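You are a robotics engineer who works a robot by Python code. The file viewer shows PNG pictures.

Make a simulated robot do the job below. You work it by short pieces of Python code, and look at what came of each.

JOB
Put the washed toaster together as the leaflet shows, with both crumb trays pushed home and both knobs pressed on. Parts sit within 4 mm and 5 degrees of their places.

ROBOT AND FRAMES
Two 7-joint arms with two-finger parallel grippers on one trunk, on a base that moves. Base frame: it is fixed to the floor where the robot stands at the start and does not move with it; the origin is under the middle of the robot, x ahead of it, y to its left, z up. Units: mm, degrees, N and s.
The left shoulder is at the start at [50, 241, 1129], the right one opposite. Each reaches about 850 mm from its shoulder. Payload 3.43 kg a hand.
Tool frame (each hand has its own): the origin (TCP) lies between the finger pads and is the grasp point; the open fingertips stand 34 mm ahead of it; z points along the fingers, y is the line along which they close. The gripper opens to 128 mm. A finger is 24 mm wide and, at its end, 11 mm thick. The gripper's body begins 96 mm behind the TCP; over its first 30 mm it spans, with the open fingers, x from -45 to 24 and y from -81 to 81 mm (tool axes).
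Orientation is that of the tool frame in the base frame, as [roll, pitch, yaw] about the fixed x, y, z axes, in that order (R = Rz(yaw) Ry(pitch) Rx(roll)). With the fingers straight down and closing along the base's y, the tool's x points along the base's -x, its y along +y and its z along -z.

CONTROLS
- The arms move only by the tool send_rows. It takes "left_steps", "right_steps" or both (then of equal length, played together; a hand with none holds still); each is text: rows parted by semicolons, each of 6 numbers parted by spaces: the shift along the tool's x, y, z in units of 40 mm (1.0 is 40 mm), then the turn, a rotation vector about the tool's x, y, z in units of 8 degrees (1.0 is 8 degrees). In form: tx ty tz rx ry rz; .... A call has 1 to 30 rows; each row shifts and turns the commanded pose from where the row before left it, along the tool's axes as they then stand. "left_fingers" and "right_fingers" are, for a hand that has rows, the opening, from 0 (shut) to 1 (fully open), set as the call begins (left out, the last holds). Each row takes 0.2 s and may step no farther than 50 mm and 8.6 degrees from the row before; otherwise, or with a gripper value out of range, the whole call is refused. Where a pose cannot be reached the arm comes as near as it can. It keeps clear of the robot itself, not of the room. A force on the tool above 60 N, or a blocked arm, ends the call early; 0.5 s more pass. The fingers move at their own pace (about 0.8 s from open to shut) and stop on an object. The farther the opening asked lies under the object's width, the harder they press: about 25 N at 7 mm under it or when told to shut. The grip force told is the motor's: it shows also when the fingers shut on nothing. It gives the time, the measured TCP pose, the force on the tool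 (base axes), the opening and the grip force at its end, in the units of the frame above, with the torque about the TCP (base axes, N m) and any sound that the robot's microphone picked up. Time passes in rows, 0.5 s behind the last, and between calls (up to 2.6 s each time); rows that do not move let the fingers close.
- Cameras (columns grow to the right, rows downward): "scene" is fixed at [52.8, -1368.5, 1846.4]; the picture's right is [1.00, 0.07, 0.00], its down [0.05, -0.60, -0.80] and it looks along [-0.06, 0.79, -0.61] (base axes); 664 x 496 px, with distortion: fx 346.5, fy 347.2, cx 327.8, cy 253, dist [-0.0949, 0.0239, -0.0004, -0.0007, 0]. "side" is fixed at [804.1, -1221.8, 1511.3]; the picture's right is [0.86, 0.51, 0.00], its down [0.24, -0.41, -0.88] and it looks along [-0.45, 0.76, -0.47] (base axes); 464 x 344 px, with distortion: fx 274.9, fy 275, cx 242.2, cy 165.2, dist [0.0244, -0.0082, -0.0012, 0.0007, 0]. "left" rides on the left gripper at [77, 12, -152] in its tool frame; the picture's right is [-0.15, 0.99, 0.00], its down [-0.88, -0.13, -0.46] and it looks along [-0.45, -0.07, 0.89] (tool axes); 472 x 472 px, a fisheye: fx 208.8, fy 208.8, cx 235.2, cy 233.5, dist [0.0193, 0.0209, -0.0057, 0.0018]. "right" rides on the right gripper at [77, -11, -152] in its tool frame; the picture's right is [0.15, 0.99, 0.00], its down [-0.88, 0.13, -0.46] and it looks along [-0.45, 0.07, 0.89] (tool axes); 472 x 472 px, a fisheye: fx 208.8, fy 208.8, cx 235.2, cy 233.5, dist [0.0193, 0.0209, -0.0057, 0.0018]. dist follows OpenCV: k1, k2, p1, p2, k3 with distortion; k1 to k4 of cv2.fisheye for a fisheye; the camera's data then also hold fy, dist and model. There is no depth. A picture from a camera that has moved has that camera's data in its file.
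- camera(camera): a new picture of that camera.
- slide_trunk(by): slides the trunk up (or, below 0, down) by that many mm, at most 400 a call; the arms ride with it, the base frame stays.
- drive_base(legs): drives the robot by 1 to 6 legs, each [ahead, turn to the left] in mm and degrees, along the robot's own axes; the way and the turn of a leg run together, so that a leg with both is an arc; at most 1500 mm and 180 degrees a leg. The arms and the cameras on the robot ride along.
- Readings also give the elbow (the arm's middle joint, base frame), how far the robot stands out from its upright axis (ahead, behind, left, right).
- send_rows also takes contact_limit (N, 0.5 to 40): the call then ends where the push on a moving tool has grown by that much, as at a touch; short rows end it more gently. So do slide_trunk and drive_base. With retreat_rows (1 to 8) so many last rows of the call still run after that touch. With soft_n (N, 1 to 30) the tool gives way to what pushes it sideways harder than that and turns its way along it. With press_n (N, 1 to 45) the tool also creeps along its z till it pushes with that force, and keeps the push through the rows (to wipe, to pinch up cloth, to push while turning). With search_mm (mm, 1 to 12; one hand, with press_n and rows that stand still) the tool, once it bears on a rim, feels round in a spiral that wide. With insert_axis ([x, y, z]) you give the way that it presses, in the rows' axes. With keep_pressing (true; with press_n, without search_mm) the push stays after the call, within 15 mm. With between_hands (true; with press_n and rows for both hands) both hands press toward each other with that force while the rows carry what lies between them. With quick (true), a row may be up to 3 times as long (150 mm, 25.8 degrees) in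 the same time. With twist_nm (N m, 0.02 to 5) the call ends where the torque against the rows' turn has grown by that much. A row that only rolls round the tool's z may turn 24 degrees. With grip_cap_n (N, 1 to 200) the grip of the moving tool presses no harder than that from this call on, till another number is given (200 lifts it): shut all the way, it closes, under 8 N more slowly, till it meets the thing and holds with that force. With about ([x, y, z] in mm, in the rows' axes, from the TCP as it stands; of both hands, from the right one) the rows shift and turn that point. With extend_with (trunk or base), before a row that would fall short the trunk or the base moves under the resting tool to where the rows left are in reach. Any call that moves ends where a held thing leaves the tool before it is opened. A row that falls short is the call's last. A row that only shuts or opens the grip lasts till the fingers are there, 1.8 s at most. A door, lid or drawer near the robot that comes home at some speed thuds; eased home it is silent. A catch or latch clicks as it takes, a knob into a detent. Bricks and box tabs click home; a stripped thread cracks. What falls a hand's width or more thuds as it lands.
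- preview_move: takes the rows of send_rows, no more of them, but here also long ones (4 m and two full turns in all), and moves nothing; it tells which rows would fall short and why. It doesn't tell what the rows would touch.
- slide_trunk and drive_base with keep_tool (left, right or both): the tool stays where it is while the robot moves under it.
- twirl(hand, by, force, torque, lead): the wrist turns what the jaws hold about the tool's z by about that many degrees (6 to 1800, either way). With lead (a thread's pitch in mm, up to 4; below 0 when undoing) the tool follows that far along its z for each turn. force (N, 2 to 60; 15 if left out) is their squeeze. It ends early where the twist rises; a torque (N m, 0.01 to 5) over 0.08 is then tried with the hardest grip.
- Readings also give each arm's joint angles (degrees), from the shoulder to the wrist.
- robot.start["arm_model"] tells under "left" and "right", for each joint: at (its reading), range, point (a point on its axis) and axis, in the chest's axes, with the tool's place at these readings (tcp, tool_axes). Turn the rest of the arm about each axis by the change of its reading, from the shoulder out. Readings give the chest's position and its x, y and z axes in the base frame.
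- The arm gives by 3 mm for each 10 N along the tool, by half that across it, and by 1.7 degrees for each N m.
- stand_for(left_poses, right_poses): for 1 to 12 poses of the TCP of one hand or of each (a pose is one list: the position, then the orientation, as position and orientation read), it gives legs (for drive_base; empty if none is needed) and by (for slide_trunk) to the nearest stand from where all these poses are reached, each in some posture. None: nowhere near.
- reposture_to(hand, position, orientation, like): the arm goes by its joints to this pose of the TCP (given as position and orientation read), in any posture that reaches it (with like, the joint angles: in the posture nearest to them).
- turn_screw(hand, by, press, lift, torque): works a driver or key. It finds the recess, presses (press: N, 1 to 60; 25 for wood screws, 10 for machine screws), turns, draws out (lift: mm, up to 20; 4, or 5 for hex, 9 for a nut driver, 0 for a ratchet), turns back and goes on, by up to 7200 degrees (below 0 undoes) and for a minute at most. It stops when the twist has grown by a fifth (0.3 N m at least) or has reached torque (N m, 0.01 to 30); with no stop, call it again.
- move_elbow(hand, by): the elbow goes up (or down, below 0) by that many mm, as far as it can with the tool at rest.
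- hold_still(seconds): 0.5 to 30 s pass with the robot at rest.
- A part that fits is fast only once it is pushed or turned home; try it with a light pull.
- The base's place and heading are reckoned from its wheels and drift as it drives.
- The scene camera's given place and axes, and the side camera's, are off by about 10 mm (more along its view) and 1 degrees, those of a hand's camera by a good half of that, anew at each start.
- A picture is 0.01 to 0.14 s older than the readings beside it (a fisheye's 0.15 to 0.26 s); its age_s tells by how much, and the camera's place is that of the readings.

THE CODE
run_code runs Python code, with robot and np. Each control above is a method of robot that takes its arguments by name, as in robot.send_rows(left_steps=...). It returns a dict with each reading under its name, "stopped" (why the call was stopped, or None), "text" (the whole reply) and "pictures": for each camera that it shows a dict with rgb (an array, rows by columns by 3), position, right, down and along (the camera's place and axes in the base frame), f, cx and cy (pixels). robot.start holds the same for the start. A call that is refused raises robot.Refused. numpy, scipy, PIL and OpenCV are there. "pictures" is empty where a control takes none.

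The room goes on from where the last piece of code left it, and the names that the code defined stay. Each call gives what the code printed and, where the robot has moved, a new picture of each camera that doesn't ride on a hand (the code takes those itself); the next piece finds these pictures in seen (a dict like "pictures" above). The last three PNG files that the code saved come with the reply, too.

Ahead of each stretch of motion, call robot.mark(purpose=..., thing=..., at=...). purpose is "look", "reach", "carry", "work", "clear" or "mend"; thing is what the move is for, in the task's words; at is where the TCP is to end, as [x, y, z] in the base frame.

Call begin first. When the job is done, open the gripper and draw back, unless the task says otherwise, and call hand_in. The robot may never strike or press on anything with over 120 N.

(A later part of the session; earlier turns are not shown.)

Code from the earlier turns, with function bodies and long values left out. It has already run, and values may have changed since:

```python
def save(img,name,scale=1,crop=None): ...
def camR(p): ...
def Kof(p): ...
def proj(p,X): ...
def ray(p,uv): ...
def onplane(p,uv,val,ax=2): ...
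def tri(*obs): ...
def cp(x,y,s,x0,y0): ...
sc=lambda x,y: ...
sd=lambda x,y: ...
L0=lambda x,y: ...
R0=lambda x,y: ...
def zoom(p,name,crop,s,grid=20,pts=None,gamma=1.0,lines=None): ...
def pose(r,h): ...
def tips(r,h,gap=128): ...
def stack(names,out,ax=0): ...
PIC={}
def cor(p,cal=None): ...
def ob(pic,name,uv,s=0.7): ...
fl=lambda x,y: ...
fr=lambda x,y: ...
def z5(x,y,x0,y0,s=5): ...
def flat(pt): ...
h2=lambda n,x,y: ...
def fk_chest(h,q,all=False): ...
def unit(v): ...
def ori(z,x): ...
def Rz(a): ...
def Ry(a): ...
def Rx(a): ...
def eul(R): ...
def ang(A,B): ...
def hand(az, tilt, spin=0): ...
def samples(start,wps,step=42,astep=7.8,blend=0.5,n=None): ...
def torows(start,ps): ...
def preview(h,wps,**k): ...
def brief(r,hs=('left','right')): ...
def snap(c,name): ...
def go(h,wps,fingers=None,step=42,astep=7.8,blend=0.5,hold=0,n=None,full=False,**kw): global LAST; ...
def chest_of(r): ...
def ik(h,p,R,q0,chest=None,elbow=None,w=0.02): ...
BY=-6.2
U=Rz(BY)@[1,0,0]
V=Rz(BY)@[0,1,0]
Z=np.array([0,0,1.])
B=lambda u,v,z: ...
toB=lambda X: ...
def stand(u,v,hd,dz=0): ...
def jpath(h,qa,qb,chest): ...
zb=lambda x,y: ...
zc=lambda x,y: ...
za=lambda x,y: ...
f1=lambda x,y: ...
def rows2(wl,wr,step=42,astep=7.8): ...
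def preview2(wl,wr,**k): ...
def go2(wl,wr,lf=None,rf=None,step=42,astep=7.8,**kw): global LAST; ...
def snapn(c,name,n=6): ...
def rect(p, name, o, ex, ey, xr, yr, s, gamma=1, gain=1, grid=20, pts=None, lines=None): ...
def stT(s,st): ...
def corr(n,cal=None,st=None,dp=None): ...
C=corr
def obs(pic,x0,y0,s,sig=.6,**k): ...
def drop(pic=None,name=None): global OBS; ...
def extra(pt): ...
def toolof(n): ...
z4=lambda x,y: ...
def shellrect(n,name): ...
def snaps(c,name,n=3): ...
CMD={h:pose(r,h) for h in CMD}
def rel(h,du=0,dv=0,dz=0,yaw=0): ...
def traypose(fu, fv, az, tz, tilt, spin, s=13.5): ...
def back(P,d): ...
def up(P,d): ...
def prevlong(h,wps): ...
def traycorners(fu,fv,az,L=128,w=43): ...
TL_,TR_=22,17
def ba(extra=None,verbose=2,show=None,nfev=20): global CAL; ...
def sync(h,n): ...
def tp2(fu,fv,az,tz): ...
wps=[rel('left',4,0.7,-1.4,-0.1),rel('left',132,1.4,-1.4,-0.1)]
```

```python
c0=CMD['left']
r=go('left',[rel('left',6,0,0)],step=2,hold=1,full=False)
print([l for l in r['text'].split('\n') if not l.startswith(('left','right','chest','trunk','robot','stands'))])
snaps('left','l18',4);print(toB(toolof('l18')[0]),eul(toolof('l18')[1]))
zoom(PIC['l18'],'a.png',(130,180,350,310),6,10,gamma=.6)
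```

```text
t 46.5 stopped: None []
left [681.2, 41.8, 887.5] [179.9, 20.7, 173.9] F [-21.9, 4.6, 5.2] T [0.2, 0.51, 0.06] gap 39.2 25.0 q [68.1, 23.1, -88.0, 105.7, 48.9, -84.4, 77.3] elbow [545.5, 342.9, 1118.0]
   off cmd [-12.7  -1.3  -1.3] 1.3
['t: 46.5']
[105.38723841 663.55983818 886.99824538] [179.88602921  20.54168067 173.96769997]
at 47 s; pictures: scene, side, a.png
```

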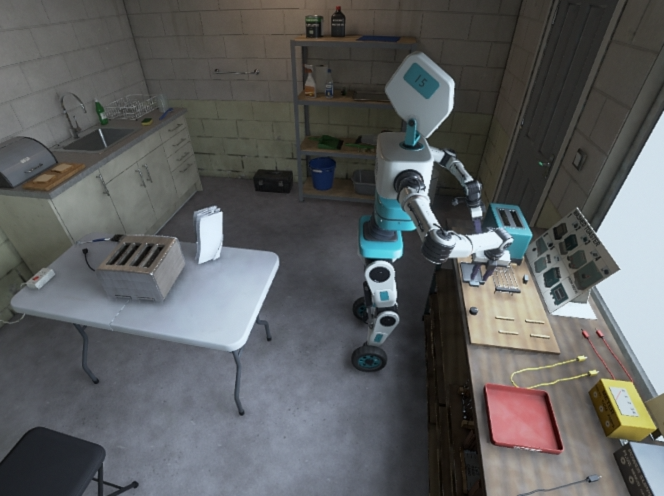

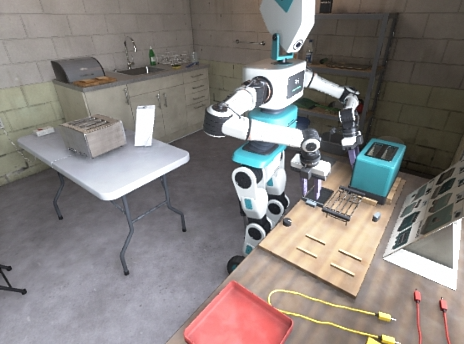

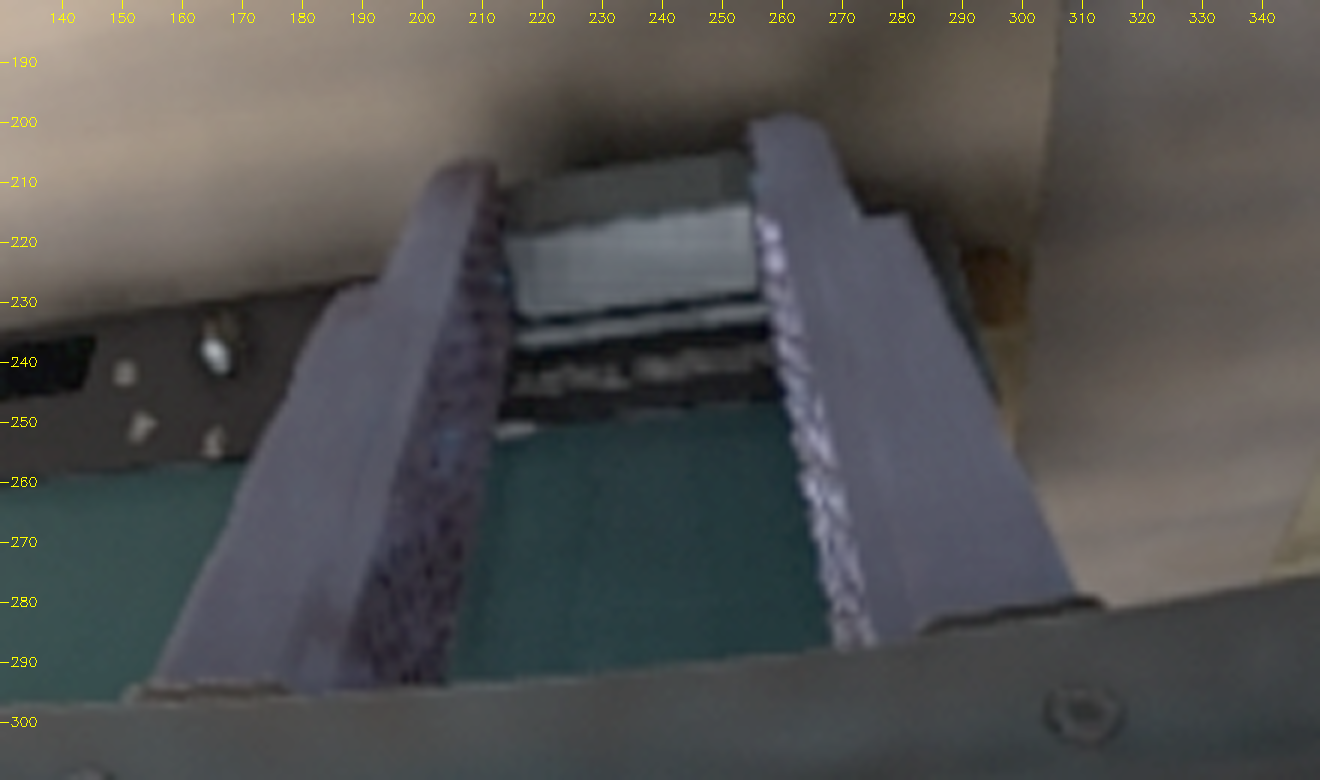

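```python
def other(r): print([l for l in r['text'].split('\n') if not l.startswith(('left','right','chest','trunk','robot','stands'))], {k:r[k] for k in r if 'mean' in k})
r=go('left',[rel('left',-16.5,-0.1,0)],step=5,hold=3);other(r)
snaps('left','l19',6);print(toB(toolof('l19')[0]),eul(toolof('l19')[1]),toB(CMD['left'][0]))
zoom(PIC['l19'],'a.png',(130,180,350,310),6,10,gamma=.6)
```

```text
t 48.0 stopped: None []
left [677.0, 45.6, 886.9] [-179.8, 22.1, 174.1] F [-0.1, 0.4, 0.3] T [0.03, 0.13, -0.09] gap 39.0 25.0 q [67.5, 24.0, -88.3, 108.4, 46.5, -84.9, 79.2] elbow [536.6, 351.6, 1118.2]
   off cmd [-0.5  0.8 -1.9] 0.21
['t: 48.0'] {'left_mean force': [0.23, -0.96, -1.39], 'right_mean force': [0.12, 0.25, -0.19]}
[101.47189205 663.79830575 886.4299864 ] [-179.87116217   21.93771968  174.09980367] [102.26373547 664.71262598 888.82425106]
at 48 s; pictures: scene, side, a.png
```

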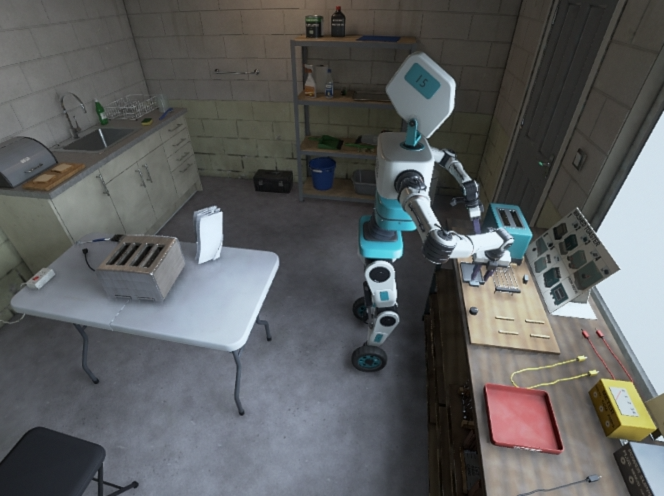

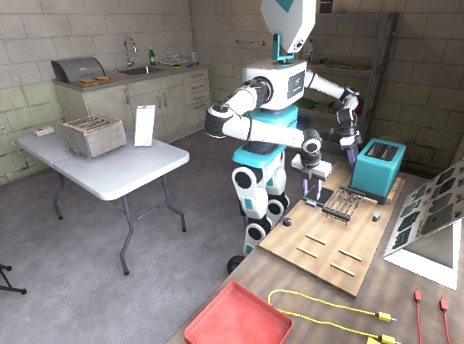

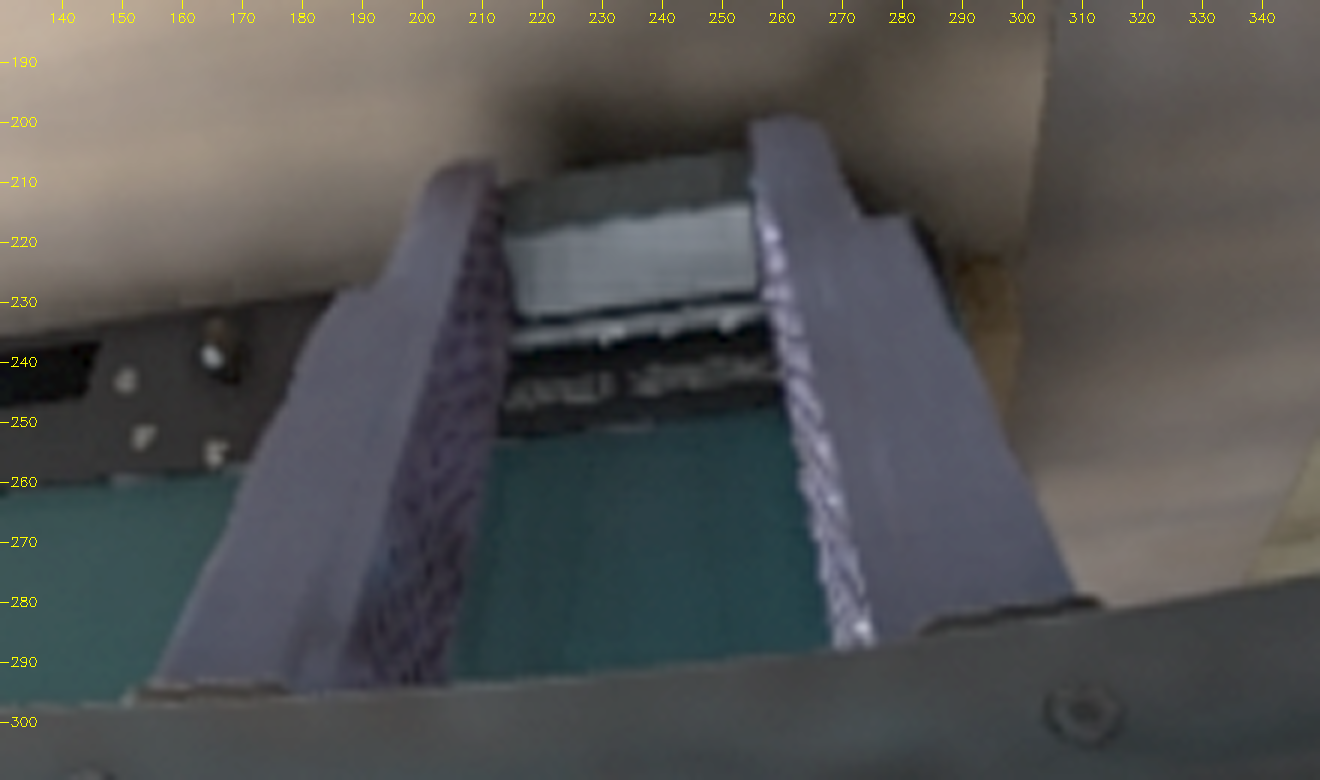

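```python
r=go('left',[rel('left',5.5,0,0)],step=3,hold=1);other(r)
snaps('left','l20',4);print(toB(toolof('l20')[0]),eul(toolof('l20')[1]),toB(CMD['left'][0]))
zoom(PIC['l20'],'a.png',(130,180,350,310),6,10,gamma=.6)
rect(C('l19'),'b1.png',B(132,0,0),V,Z,(620,450),(835,895),7,gamma=.55,gain=1.7,grid=10)
rect(C('l16'),'b2.png',B(132,0,0),V,Z,(620,450),(835,895),7,gamma=.55,gain=1.7,grid=10)
stack(['b1.png','b2.png'],'b.png')
```

```text
t 48.7 stopped: None []
left [680.8, 44.6, 888.3] [-179.9, 21.9, 174.1] F [-2.7, 0.8, -0.2] T [0.03, 0.16, -0.14] gap 39.0 25.2 q [67.6, 23.7, -88.0, 107.3, 47.0, -84.6, 78.4] elbow [539.6, 349.2, 1117.5]
   off cmd [-2.1  0.4 -0.5] 0.15
['t: 48.7'] {}
[105.16192967 664.12356615 887.77060674] [-179.99860913   21.78744242  173.99010986] [107.76373547 664.71262598 888.82425106]
at 49 s; pictures: scene, side, a.png, b.png
```

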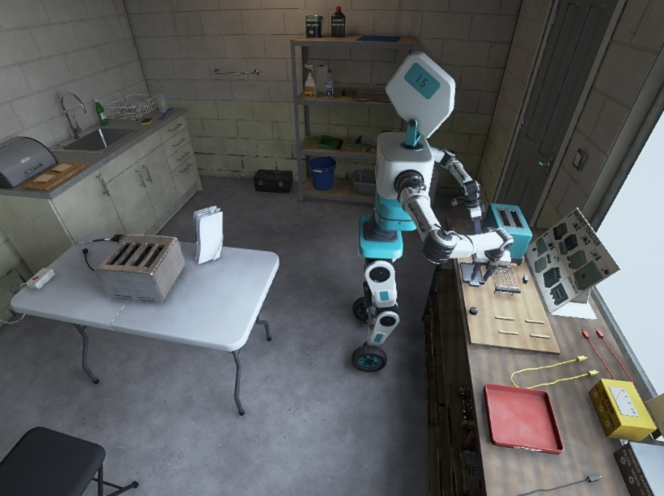

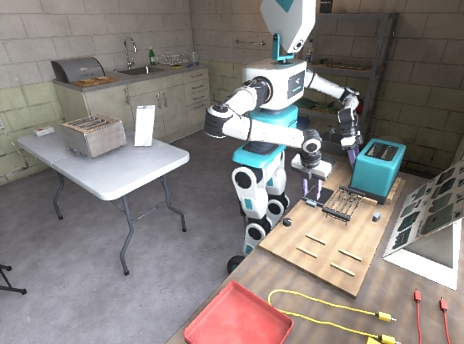

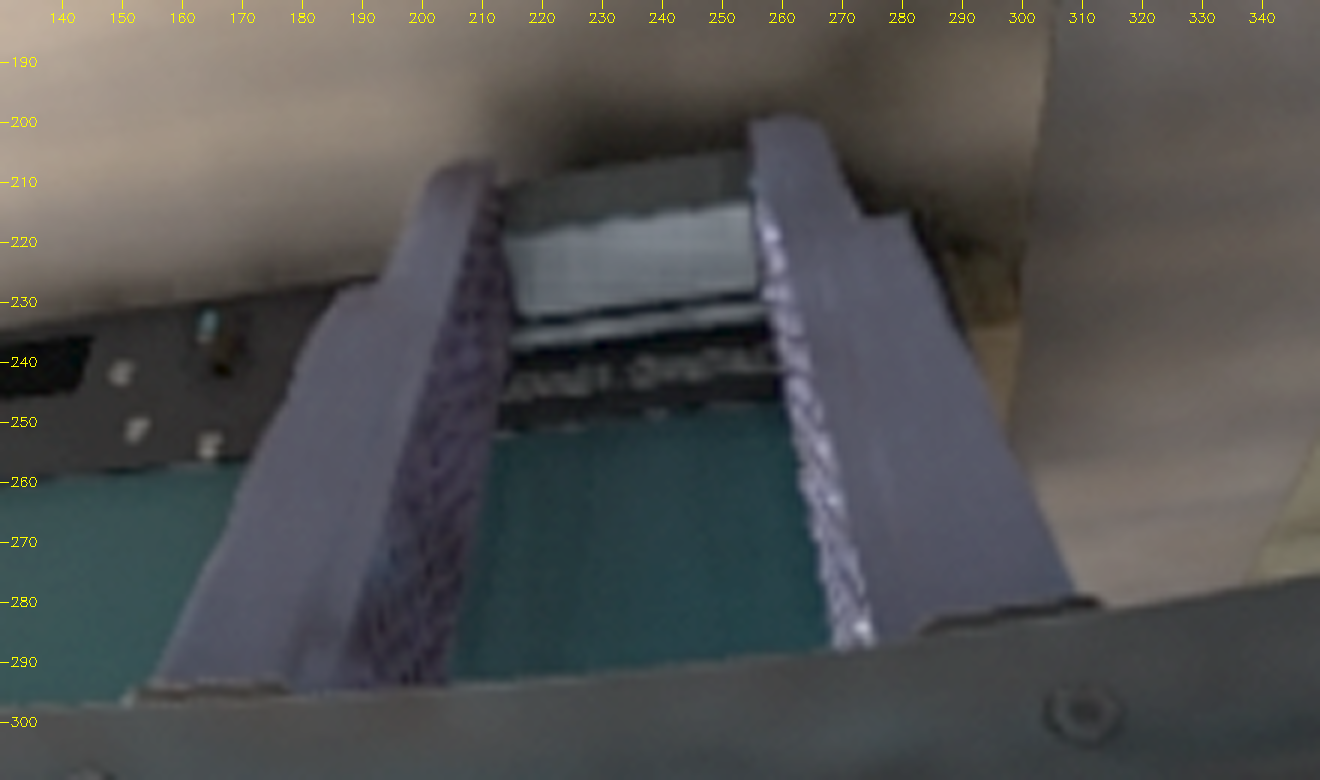

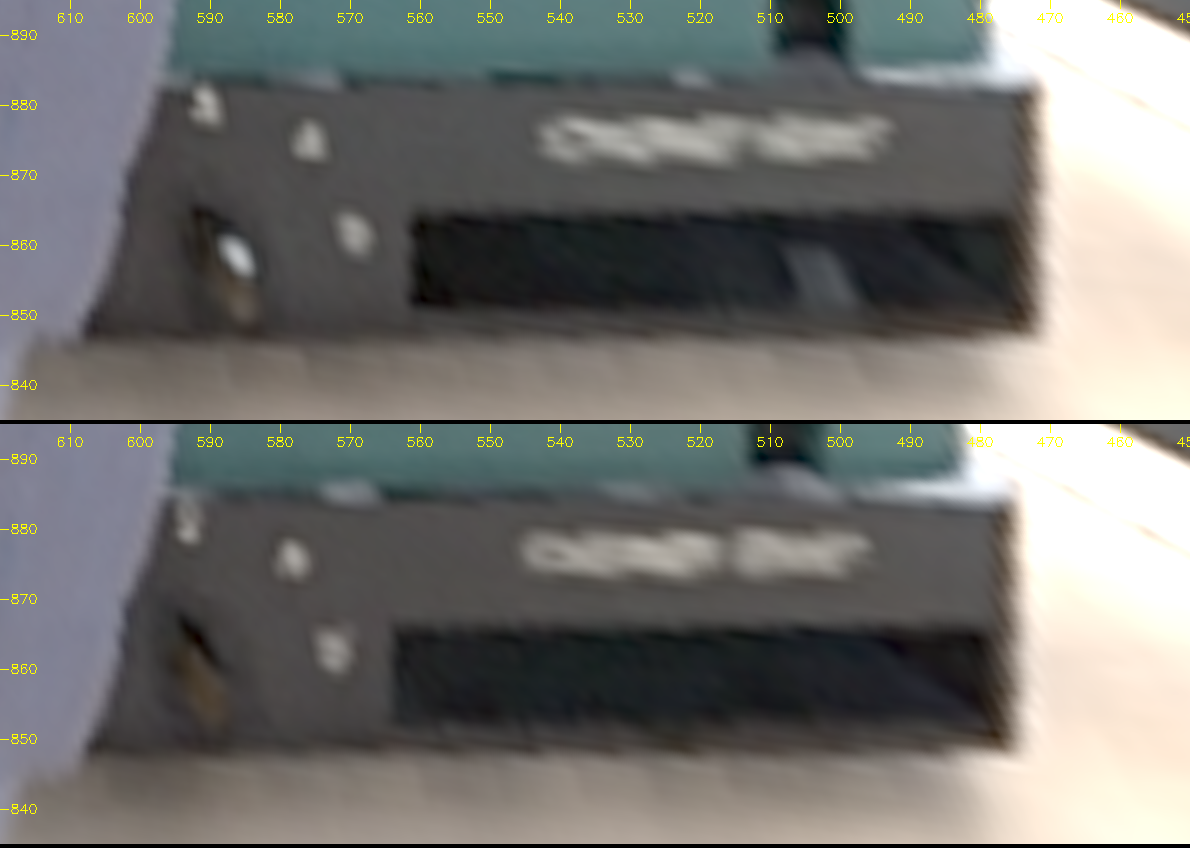

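```python
robot.mark(purpose='clear',thing='left crumb tray',at=B(36,769,960).round().tolist())
a=[rel('left',-1.5,0,0)];b=[CMD['right']]
r=robot.send_rows(left_steps=torows(CMD['left'],a*3),right_steps=torows(CMD['right'],b*3),left_fingers=56/128,right_fingers=58/128);LAST=r;CMD['left']=a[0];brief(r)
park=(B(36,769,960),hand(BY-72,48,180))
wl=[(CMD['left'][0]-U*30+Z*35,CMD['left'][1]),(B(35,720,950),hand(BY-35,34,180)),park]
g1=traypose(46.6,313,90,844,TR_,0)
sync('right','r15')
wr=[back(g1,14),g1]
a=samples(CMD['left'],wl,30,7);b=samples(CMD['right'],wr,n=len(a),blend=.3)
print(len(a),robot.preview_move(left_steps=torows(CMD['left'],a),right_steps=torows(CMD['right'],b))['text'])
print([toB(p).round().tolist() for p,R in a])
```

```text
t 49.4 stopped: None []
left [680.4, 45.1, 888.1] [180.0, 22.1, 174.2] F [-0.5, -0.6, -0.1] T [0.03, 0.0, 0.01] gap 55.8 0.0 q [67.6, 23.6, -88.1, 107.5, 46.6, -84.8, 78.8] elbow [539.2, 348.4, 1118.1]
   off cmd [-1.   0.8 -0.7] 0.22
right [582.8, -338.3, 928.8] [179.9, -16.8, 83.7] F [0.5, -0.3, -0.5] T [0.02, -0.03, 0.0] gap 57.7 0.1 q [82.0, 85.1, -95.8, 117.0, -83.1, 67.8, -55.0] elbow [317.3, -548.9, 1219.0]
   off cmd [-0.2 -1.1 -0.2] 0.16
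13 every row is in reach
[[88.0, 665.0, 910.0], [74.0, 669.0, 925.0], [66.0, 679.0, 930.0], [58.0, 689.0, 935.0], [51.0, 699.0, 940.0], [45.0, 708.0, 944.0], [41.0, 718.0, 947.0], [38.0, 727.0, 951.0], [36.0, 736.0, 953.0], [35.0, 744.0, 955.0], [36.0, 752.0, 957.0], [36.0, 761.0, 958.0], [36.0, 769.0, 960.0]]
at 49 s; pictures: scene, side
```

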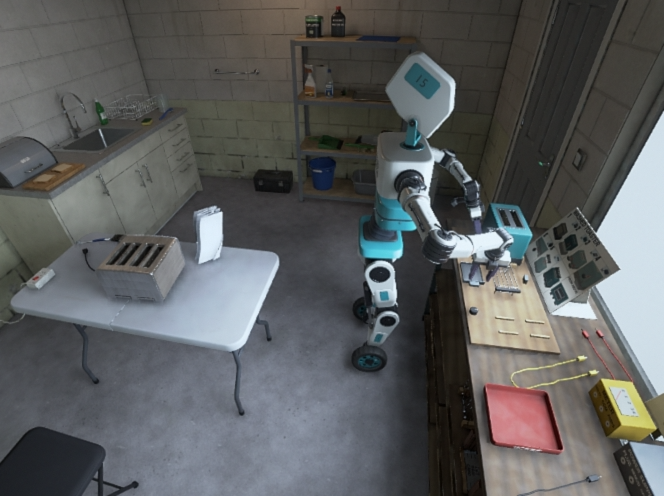

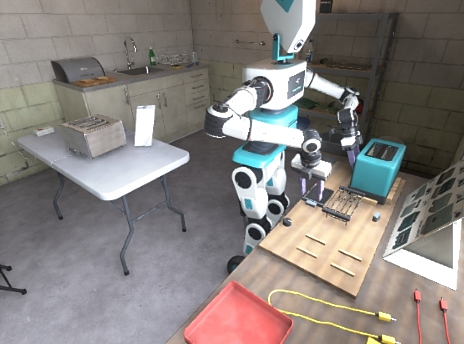

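```python
robot.mark(purpose='reach',thing='right crumb tray',at=g1[0].round().tolist())
r=robot.send_rows(left_steps=torows(CMD['left'],a),right_steps=torows(CMD['right'],b));LAST=r;CMD['left']=a[-1];CMD['right']=b[-1];brief(r)
r=robot.send_rows(left_steps='0 0 0 0 0 0',right_steps='0 0 0 0 0 0',left_fingers=1.0,right_fingers=0.0);LAST=r;brief(r)
snaps('left','l21',8);snaps('right','r21',6)
print(toB(toolof('r21')[0]),eul(toolof('r21')[1]),toB(g1[0]))
zoom(PIC['l21'],'a.png',(140,150,340,310),6,10,gamma=.6)
rect(C('r21'),'b.png',B(0,0,847.5),V,U,(460,270),(-10,110),5,gamma=1,grid=10)
```

```text
t 52.5 stopped: None []
left [622.4, 155.8, 958.5] [179.9, 47.9, 101.9] F [0.6, 0.9, -0.5] T [0.01, 0.0, -0.03] gap 55.8 0.1 q [69.9, 72.0, -89.6, 118.8, 111.1, -38.5, -50.5] elbow [377.3, 529.6, 1191.3]
   off cmd [-0.4  0.2 -1.5] 0.21
right [583.8, -323.0, 874.9] [179.9, -16.7, 83.8] F [-0.6, -0.6, 2.7] T [0.0, 0.11, 0.01] gap 57.7 0.4 q [75.4, 80.4, -99.4, 114.5, -88.5, 58.7, -53.2] elbow [340.8, -542.2, 1208.7]
   off cmd [ 2.2 -0.8 -1.6] 0.32
t 53.7 stopped: None []
left [622.1, 155.9, 958.5] [179.8, 47.9, 101.9] F [1.0, 0.6, -0.4] T [0.02, -0.02, -0.02] gap 128.4 0.2 q [69.8, 72.1, -89.6, 118.9, 111.2, -38.5, -50.5] elbow [377.3, 529.6, 1191.3]
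   off cmd [-0.7  0.3 -1.5] 0.3
right [583.0, -323.4, 874.3] [180.0, -17.0, 83.8] F [-0.3, 0.6, 3.1] T [0.03, 0.0, 0.02] gap 39.1 25.1 q [75.3, 80.4, -99.3, 114.3, -88.0, 58.6, -53.7] elbow [340.8, -542.2, 1208.7]
   off cmd [ 1.4 -1.2 -2.2] 0.0
[ 48.71920815 289.47804344 874.65029777] [179.95751281 -17.09881663  83.70464878] [ 46.6        289.55936204 876.5143617 ]
at 54 s; pictures: scene, side, a.png, b.png
```

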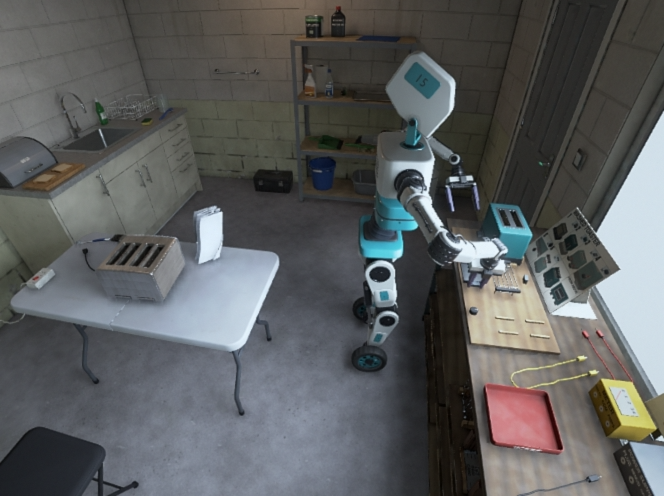

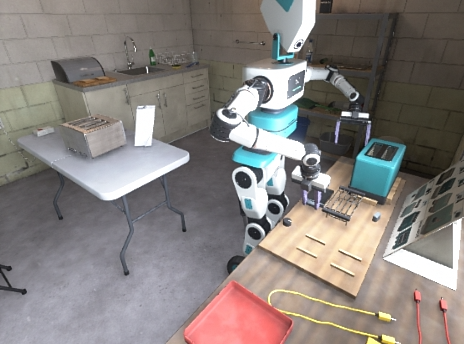

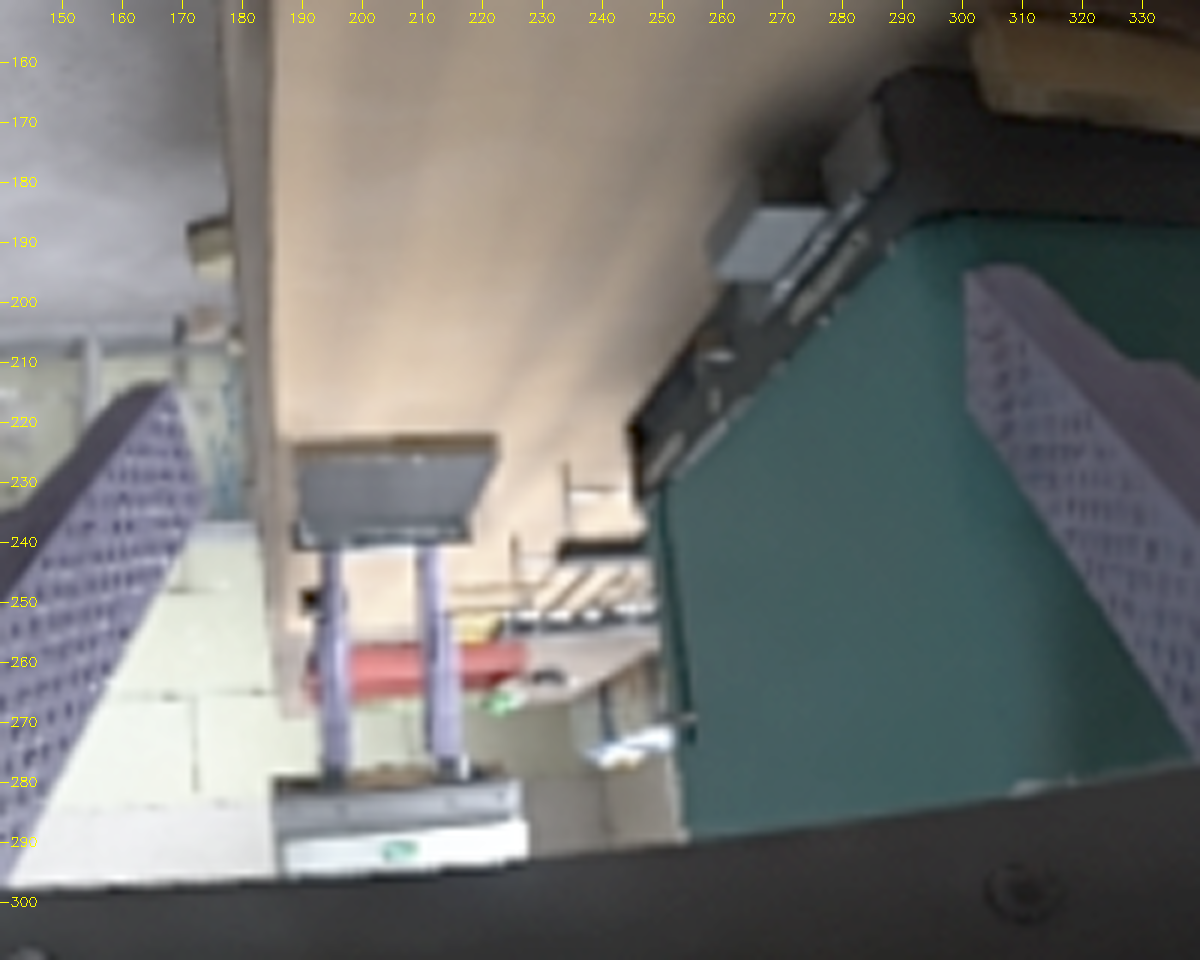

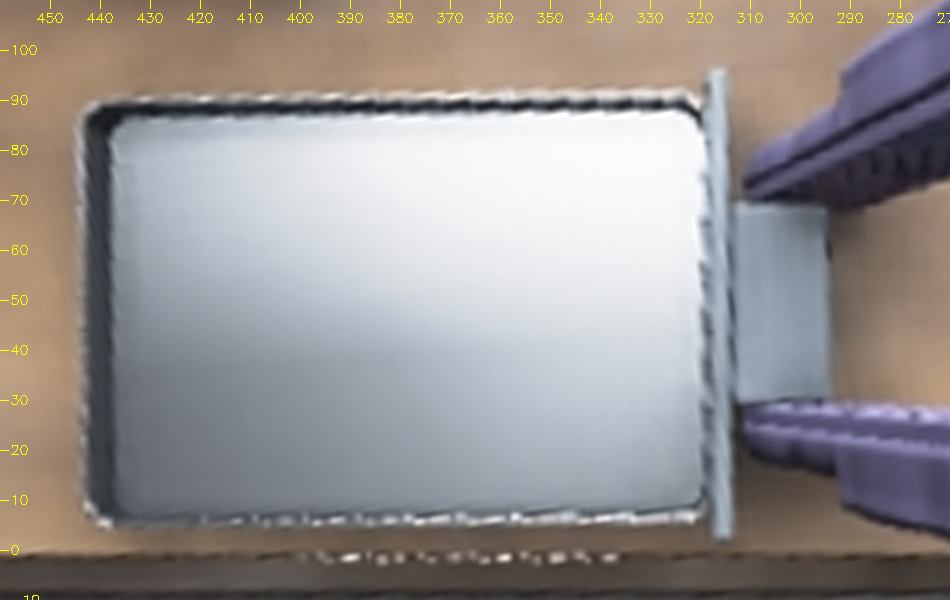

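```python
def tp1(fu,fv,az,tz): return traypose(fu,fv,az,tz,TR_,0)
CMD['right']=(CMD['right'][0]+U*1.8-Z*2.6,CMD['right'][1])
wps=[tp1(48,316,90,858),tp1(48,400,86,861),tp1(22,470,62,861),tp1(-6,510,40,861),tp1(-13,520,18,859),tp1(-5,516,-0.2,856)]
preview('right',wps,step=30,astep=7)
robot.mark(purpose='carry',thing='right crumb tray',at=tp1(129,516,0,856)[0].round().tolist())
```

```text
16 rows: every row is in reach
at 54 s; pictures: scene, side
```

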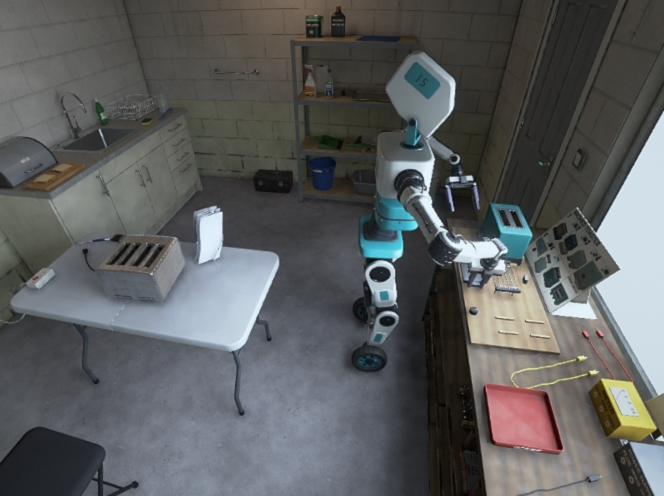

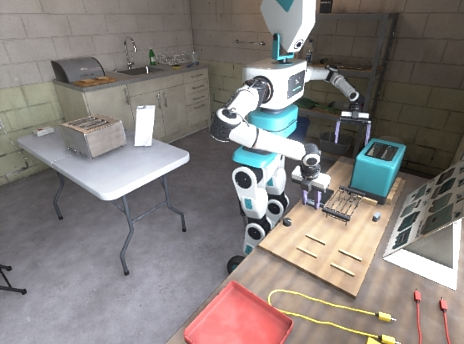

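```python
p0,R0_=CMD['right']
cs=[R0_.T@(B(u,444,845)-p0) for u in(5.5,91)]
ps=samples(CMD['right'],wps,30,7)
mx=[max(toB(p+R@c)[0] for c in cs).round() for p,R in ps];print(mx)
assert max(mx)<128
r=go('right',wps,step=30,astep=7,hold=2)
snaps('left','l22',8);snaps('right','r22',6)
print(toB(toolof('r22')[0]),eul(toolof('r22')[1]),toB(CMD['right'][0]))
zoom(PIC['r22'],'a.png',(130,10,370,230),5,10,gamma=.6)
zoom(PIC['l22'],'b.png',(180,170,300,290),8,10,gamma=.6)
```

```text
[np.float64(92.0), np.float64(95.0), np.float64(99.0), np.float64(105.0), np.float64(111.0), np.float64(117.0), np.float64(121.0), np.float64(123.0), np.float64(124.0), np.float64(125.0), np.float64(125.0), np.float64(126.0), np.float64(127.0), np.float64(127.0), np.float64(127.0), np.float64(126.0)]
t 57.5 stopped: None []
right [529.5, -91.1, 885.8] [-179.8, -17.3, -6.5] F [0.4, 0.4, -0.4] T [0.0, 0.05, 0.02] gap 39.1 24.8 q [63.0, 30.4, -94.1, 134.9, -135.4, 99.7, 108.9] elbow [517.0, -377.6, 1101.9]
   off cmd [-2.  -2.2 -2.7] 0.36
[-30.18508421 513.4008811  886.81587307] [-179.82372327  -17.28739979   -6.3747041 ] [-28.44049515 516.0818231  888.5143617 ]
at 58 s; pictures: scene, side, a.png, b.png
```

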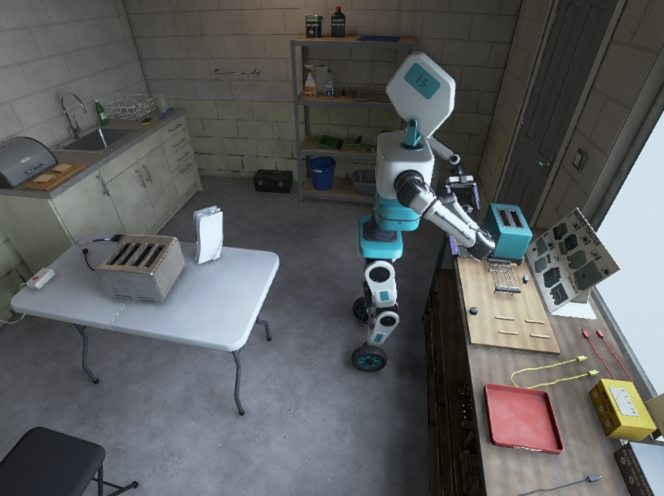

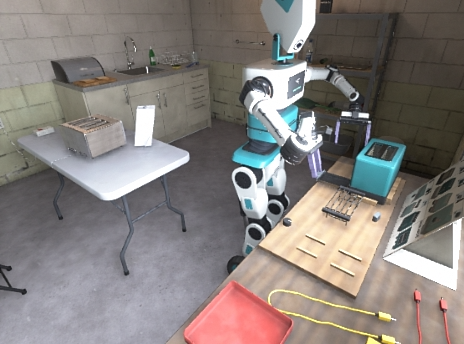

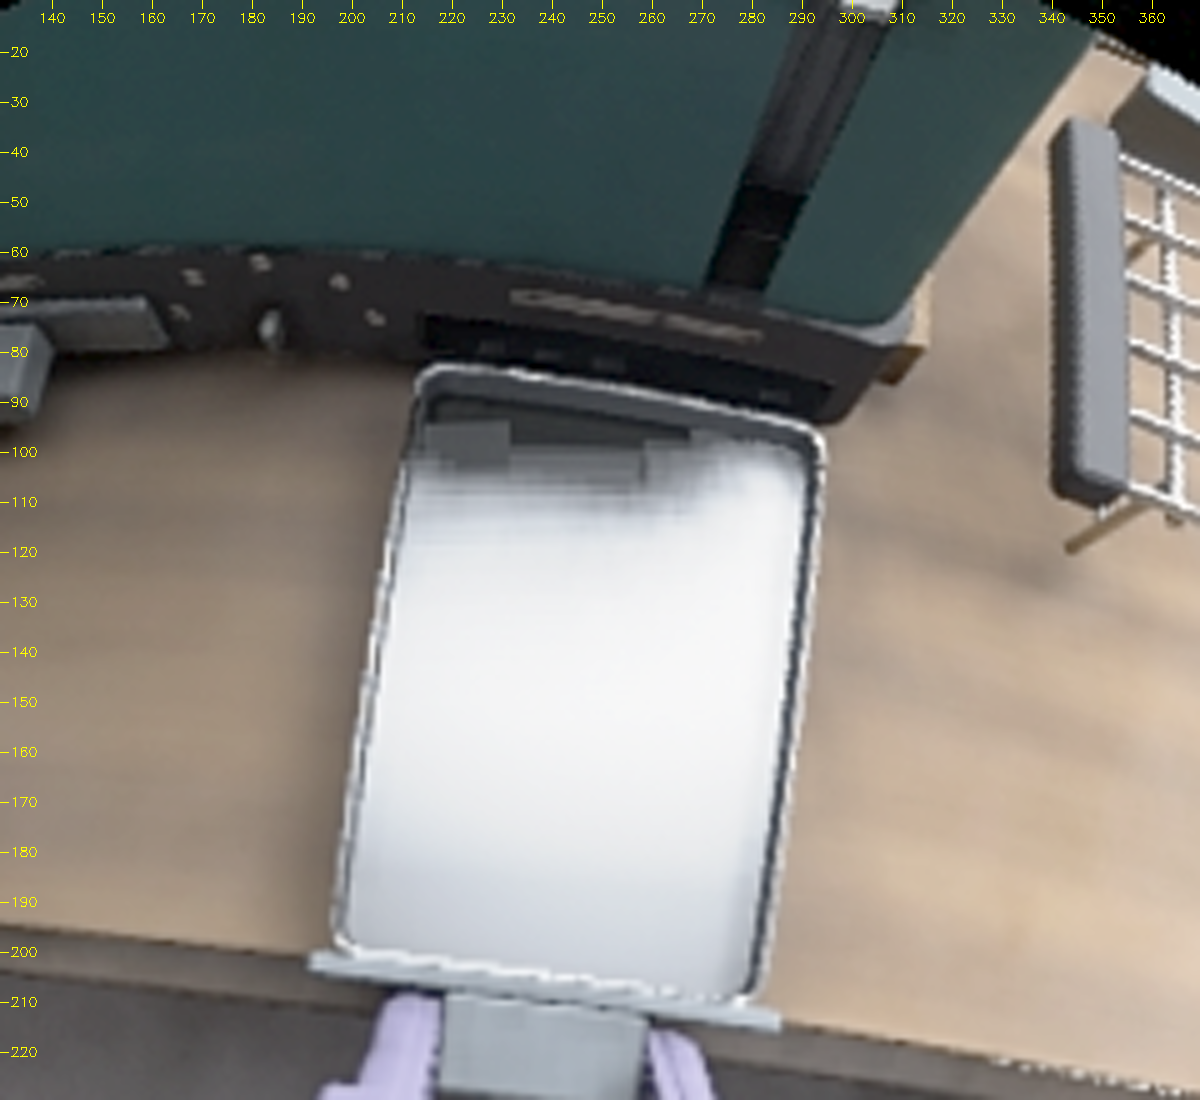

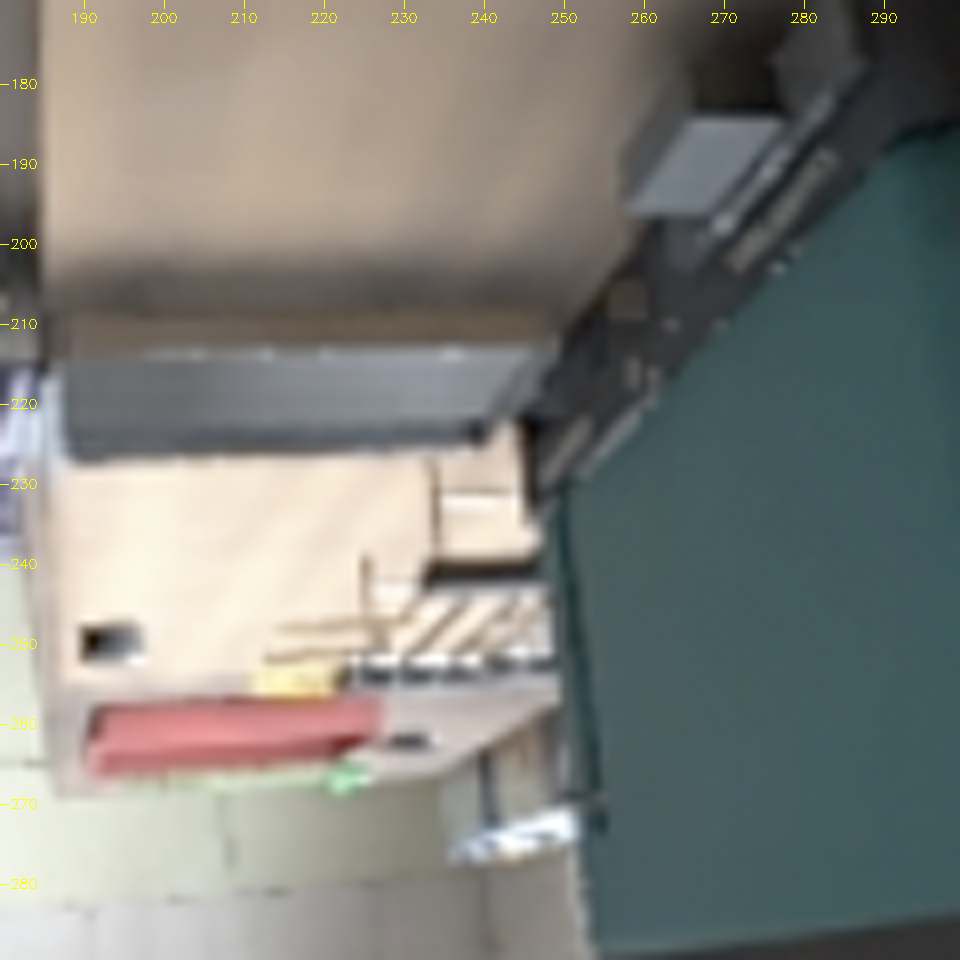

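```python
p,R=toolof('r22');p21,R21=toolof('r21')
for uv in [(5.5,444,848.5),(91,444,848.5),(48,444,838.3),(49,313.7,838.3)]:
    print(toB(p+R@R21.T@(B(*uv)-p21)).round(1))
rect(C('r22'),'a1.png',B(132.5,0,0),V,Z,(640,450),(835,895),7,gamma=.6,gain=1.5,grid=10)
rect(C('r22'),'a2.png',B(0,0,861),V,U,(640,450),(-20,150),7,gamma=.7,gain=1.1,grid=10)
stack(['a1.png','a2.png'],'a.png')
rect(C('l22'),'b.png',B(0,557,0),U,Z,(-20,160),(830,890),7,gamma=.6,gain=1.2,grid=10)
```

```text
[124.4 556.7 861.3]
[124.4 471.2 861. ]
[124.5 514.2 851. ]
[ -5.8 513.2 850.5]
at 58 s; pictures: a.png, b.png
```

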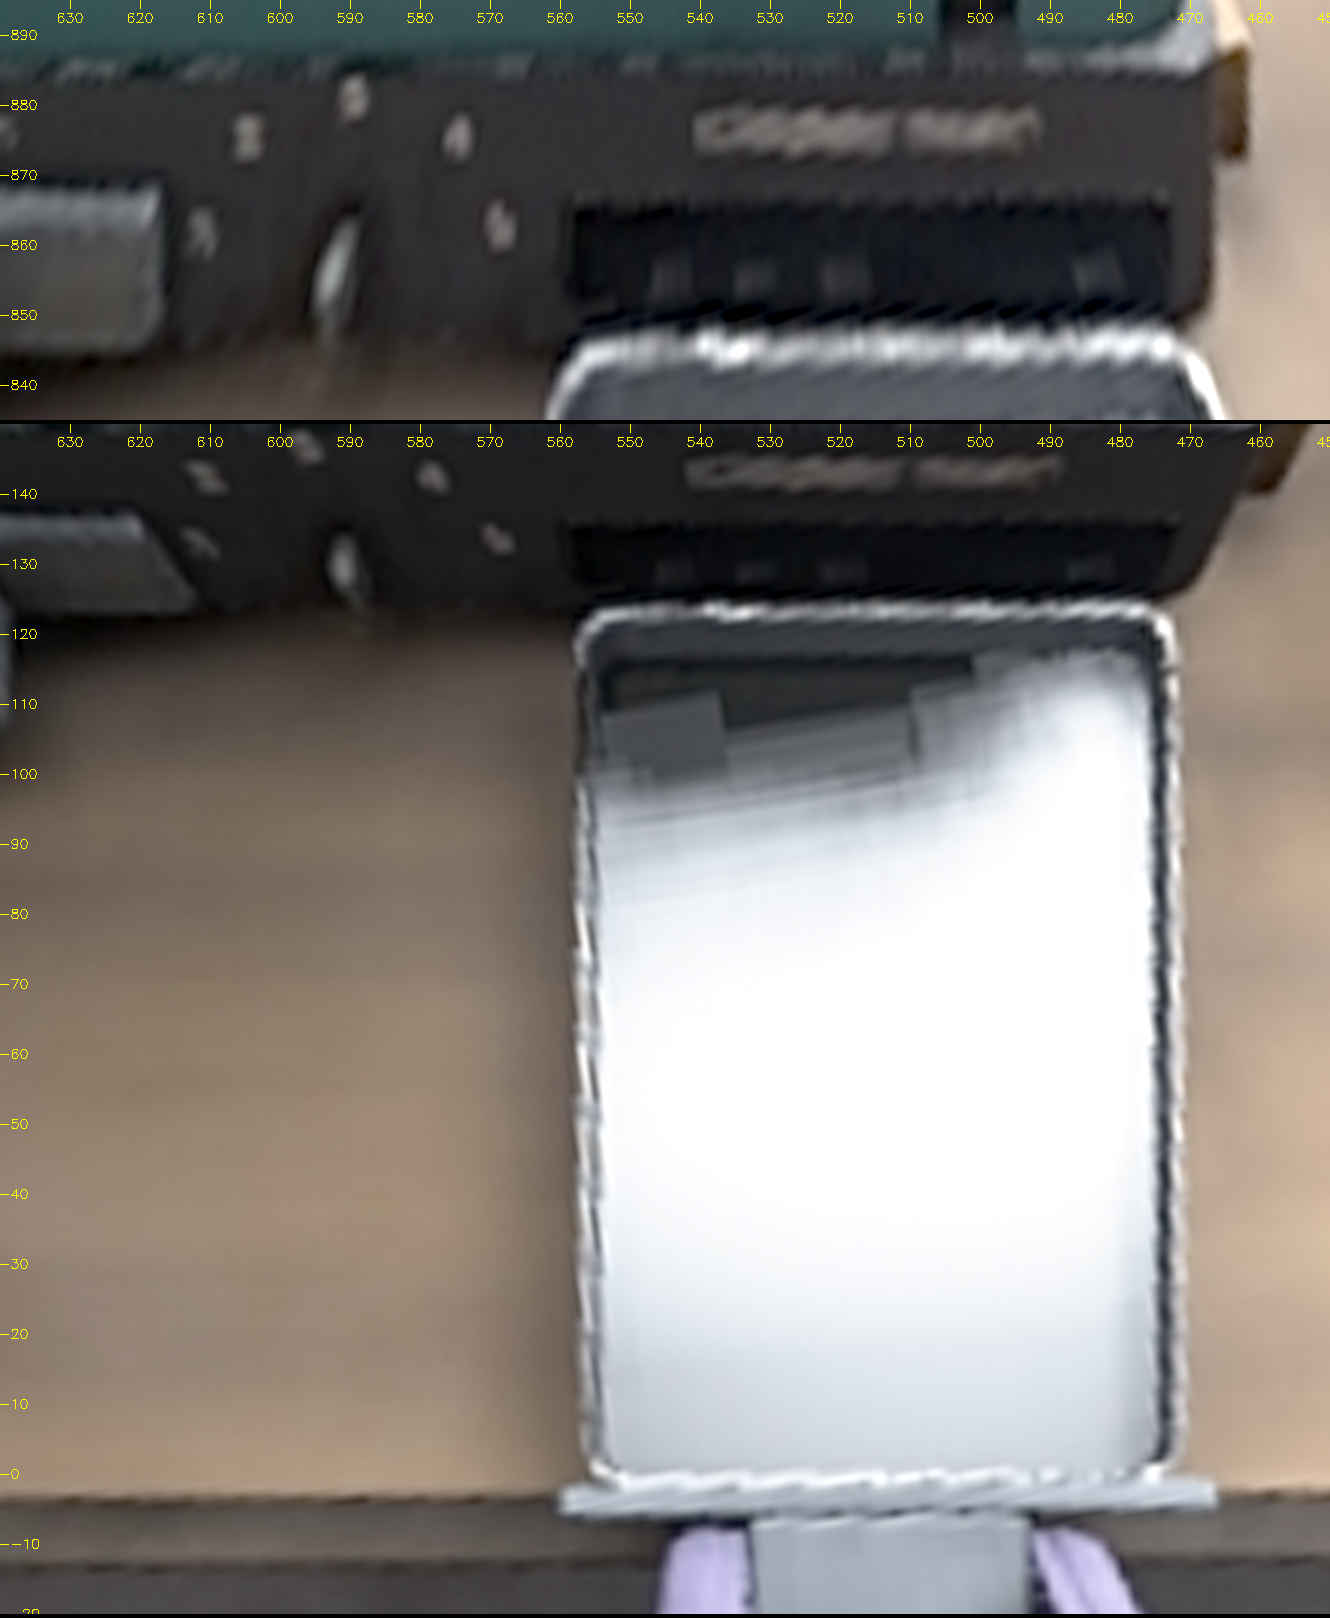

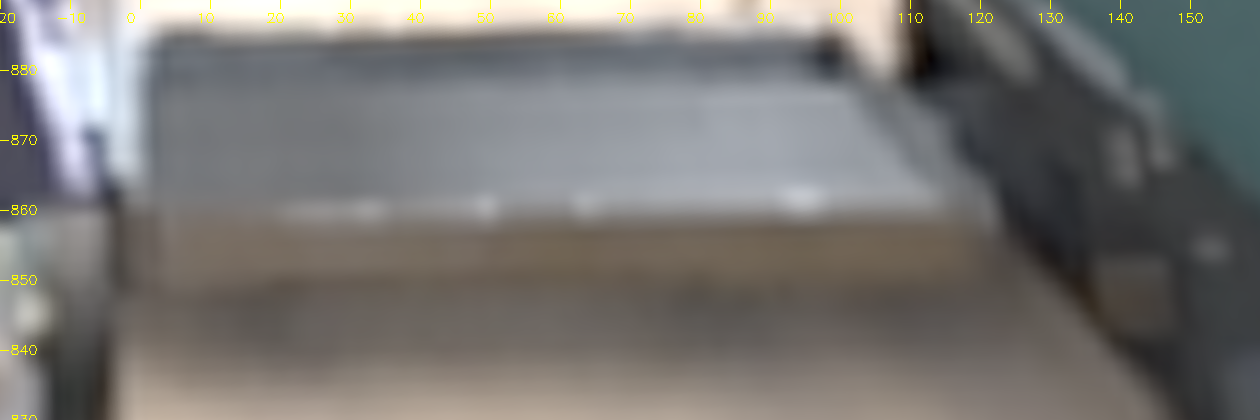

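```python
robot.mark(purpose='work',thing='right crumb tray',at=B(105.5,515.5,888.5).round().tolist())
wps=[rel('right',4,1.5,1.7,-0.33),rel('right',145,2.1,1.7,-0.33)]
r=go('right',wps,step=5.5,blend=0,contact_limit=8);other(r)
snaps('left','l23',8);snaps('right','r23',6)
print(toB(toolof('r23')[0]),eul(toolof('r23')[1]),toB(CMD['right'][0]))
zoom(PIC['r23'],'a.png',(100,60,380,280),4,20,gamma=.6)
zoom(PIC['l23'],'b.png',(200,170,300,290),8,10,gamma=.6)
```

```text
t 64.0 stopped: stopped in row 27 (right hand): the force on the tool changed by as much as was asked; the commanded pose now lies on the row's line, as far along as the tool got []
right [666.0, -101.5, 888.5] [179.8, -16.9, -6.6] F [-0.7, -4.0, -0.3] T [-0.07, 0.06, -0.05] gap 39.1 24.6 q [69.1, 31.6, -88.1, 111.7, -126.8, 87.7, 87.6] elbow [528.9, -385.9, 1131.4]
   off cmd [0. 0. 0.] 0.0
['t: 64.0', "stopped in row 27 (right hand): the force on the tool changed by as much as was asked; the commanded pose now lies on the row's line, as far along as the tool got"] {}
[106.76373906 516.42579679 888.80469598] [179.66122107 -16.90991944  -6.65542991] [106.67478057 518.05090598 888.5       ]
at 64 s; pictures: scene, side, a.png, b.png
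```

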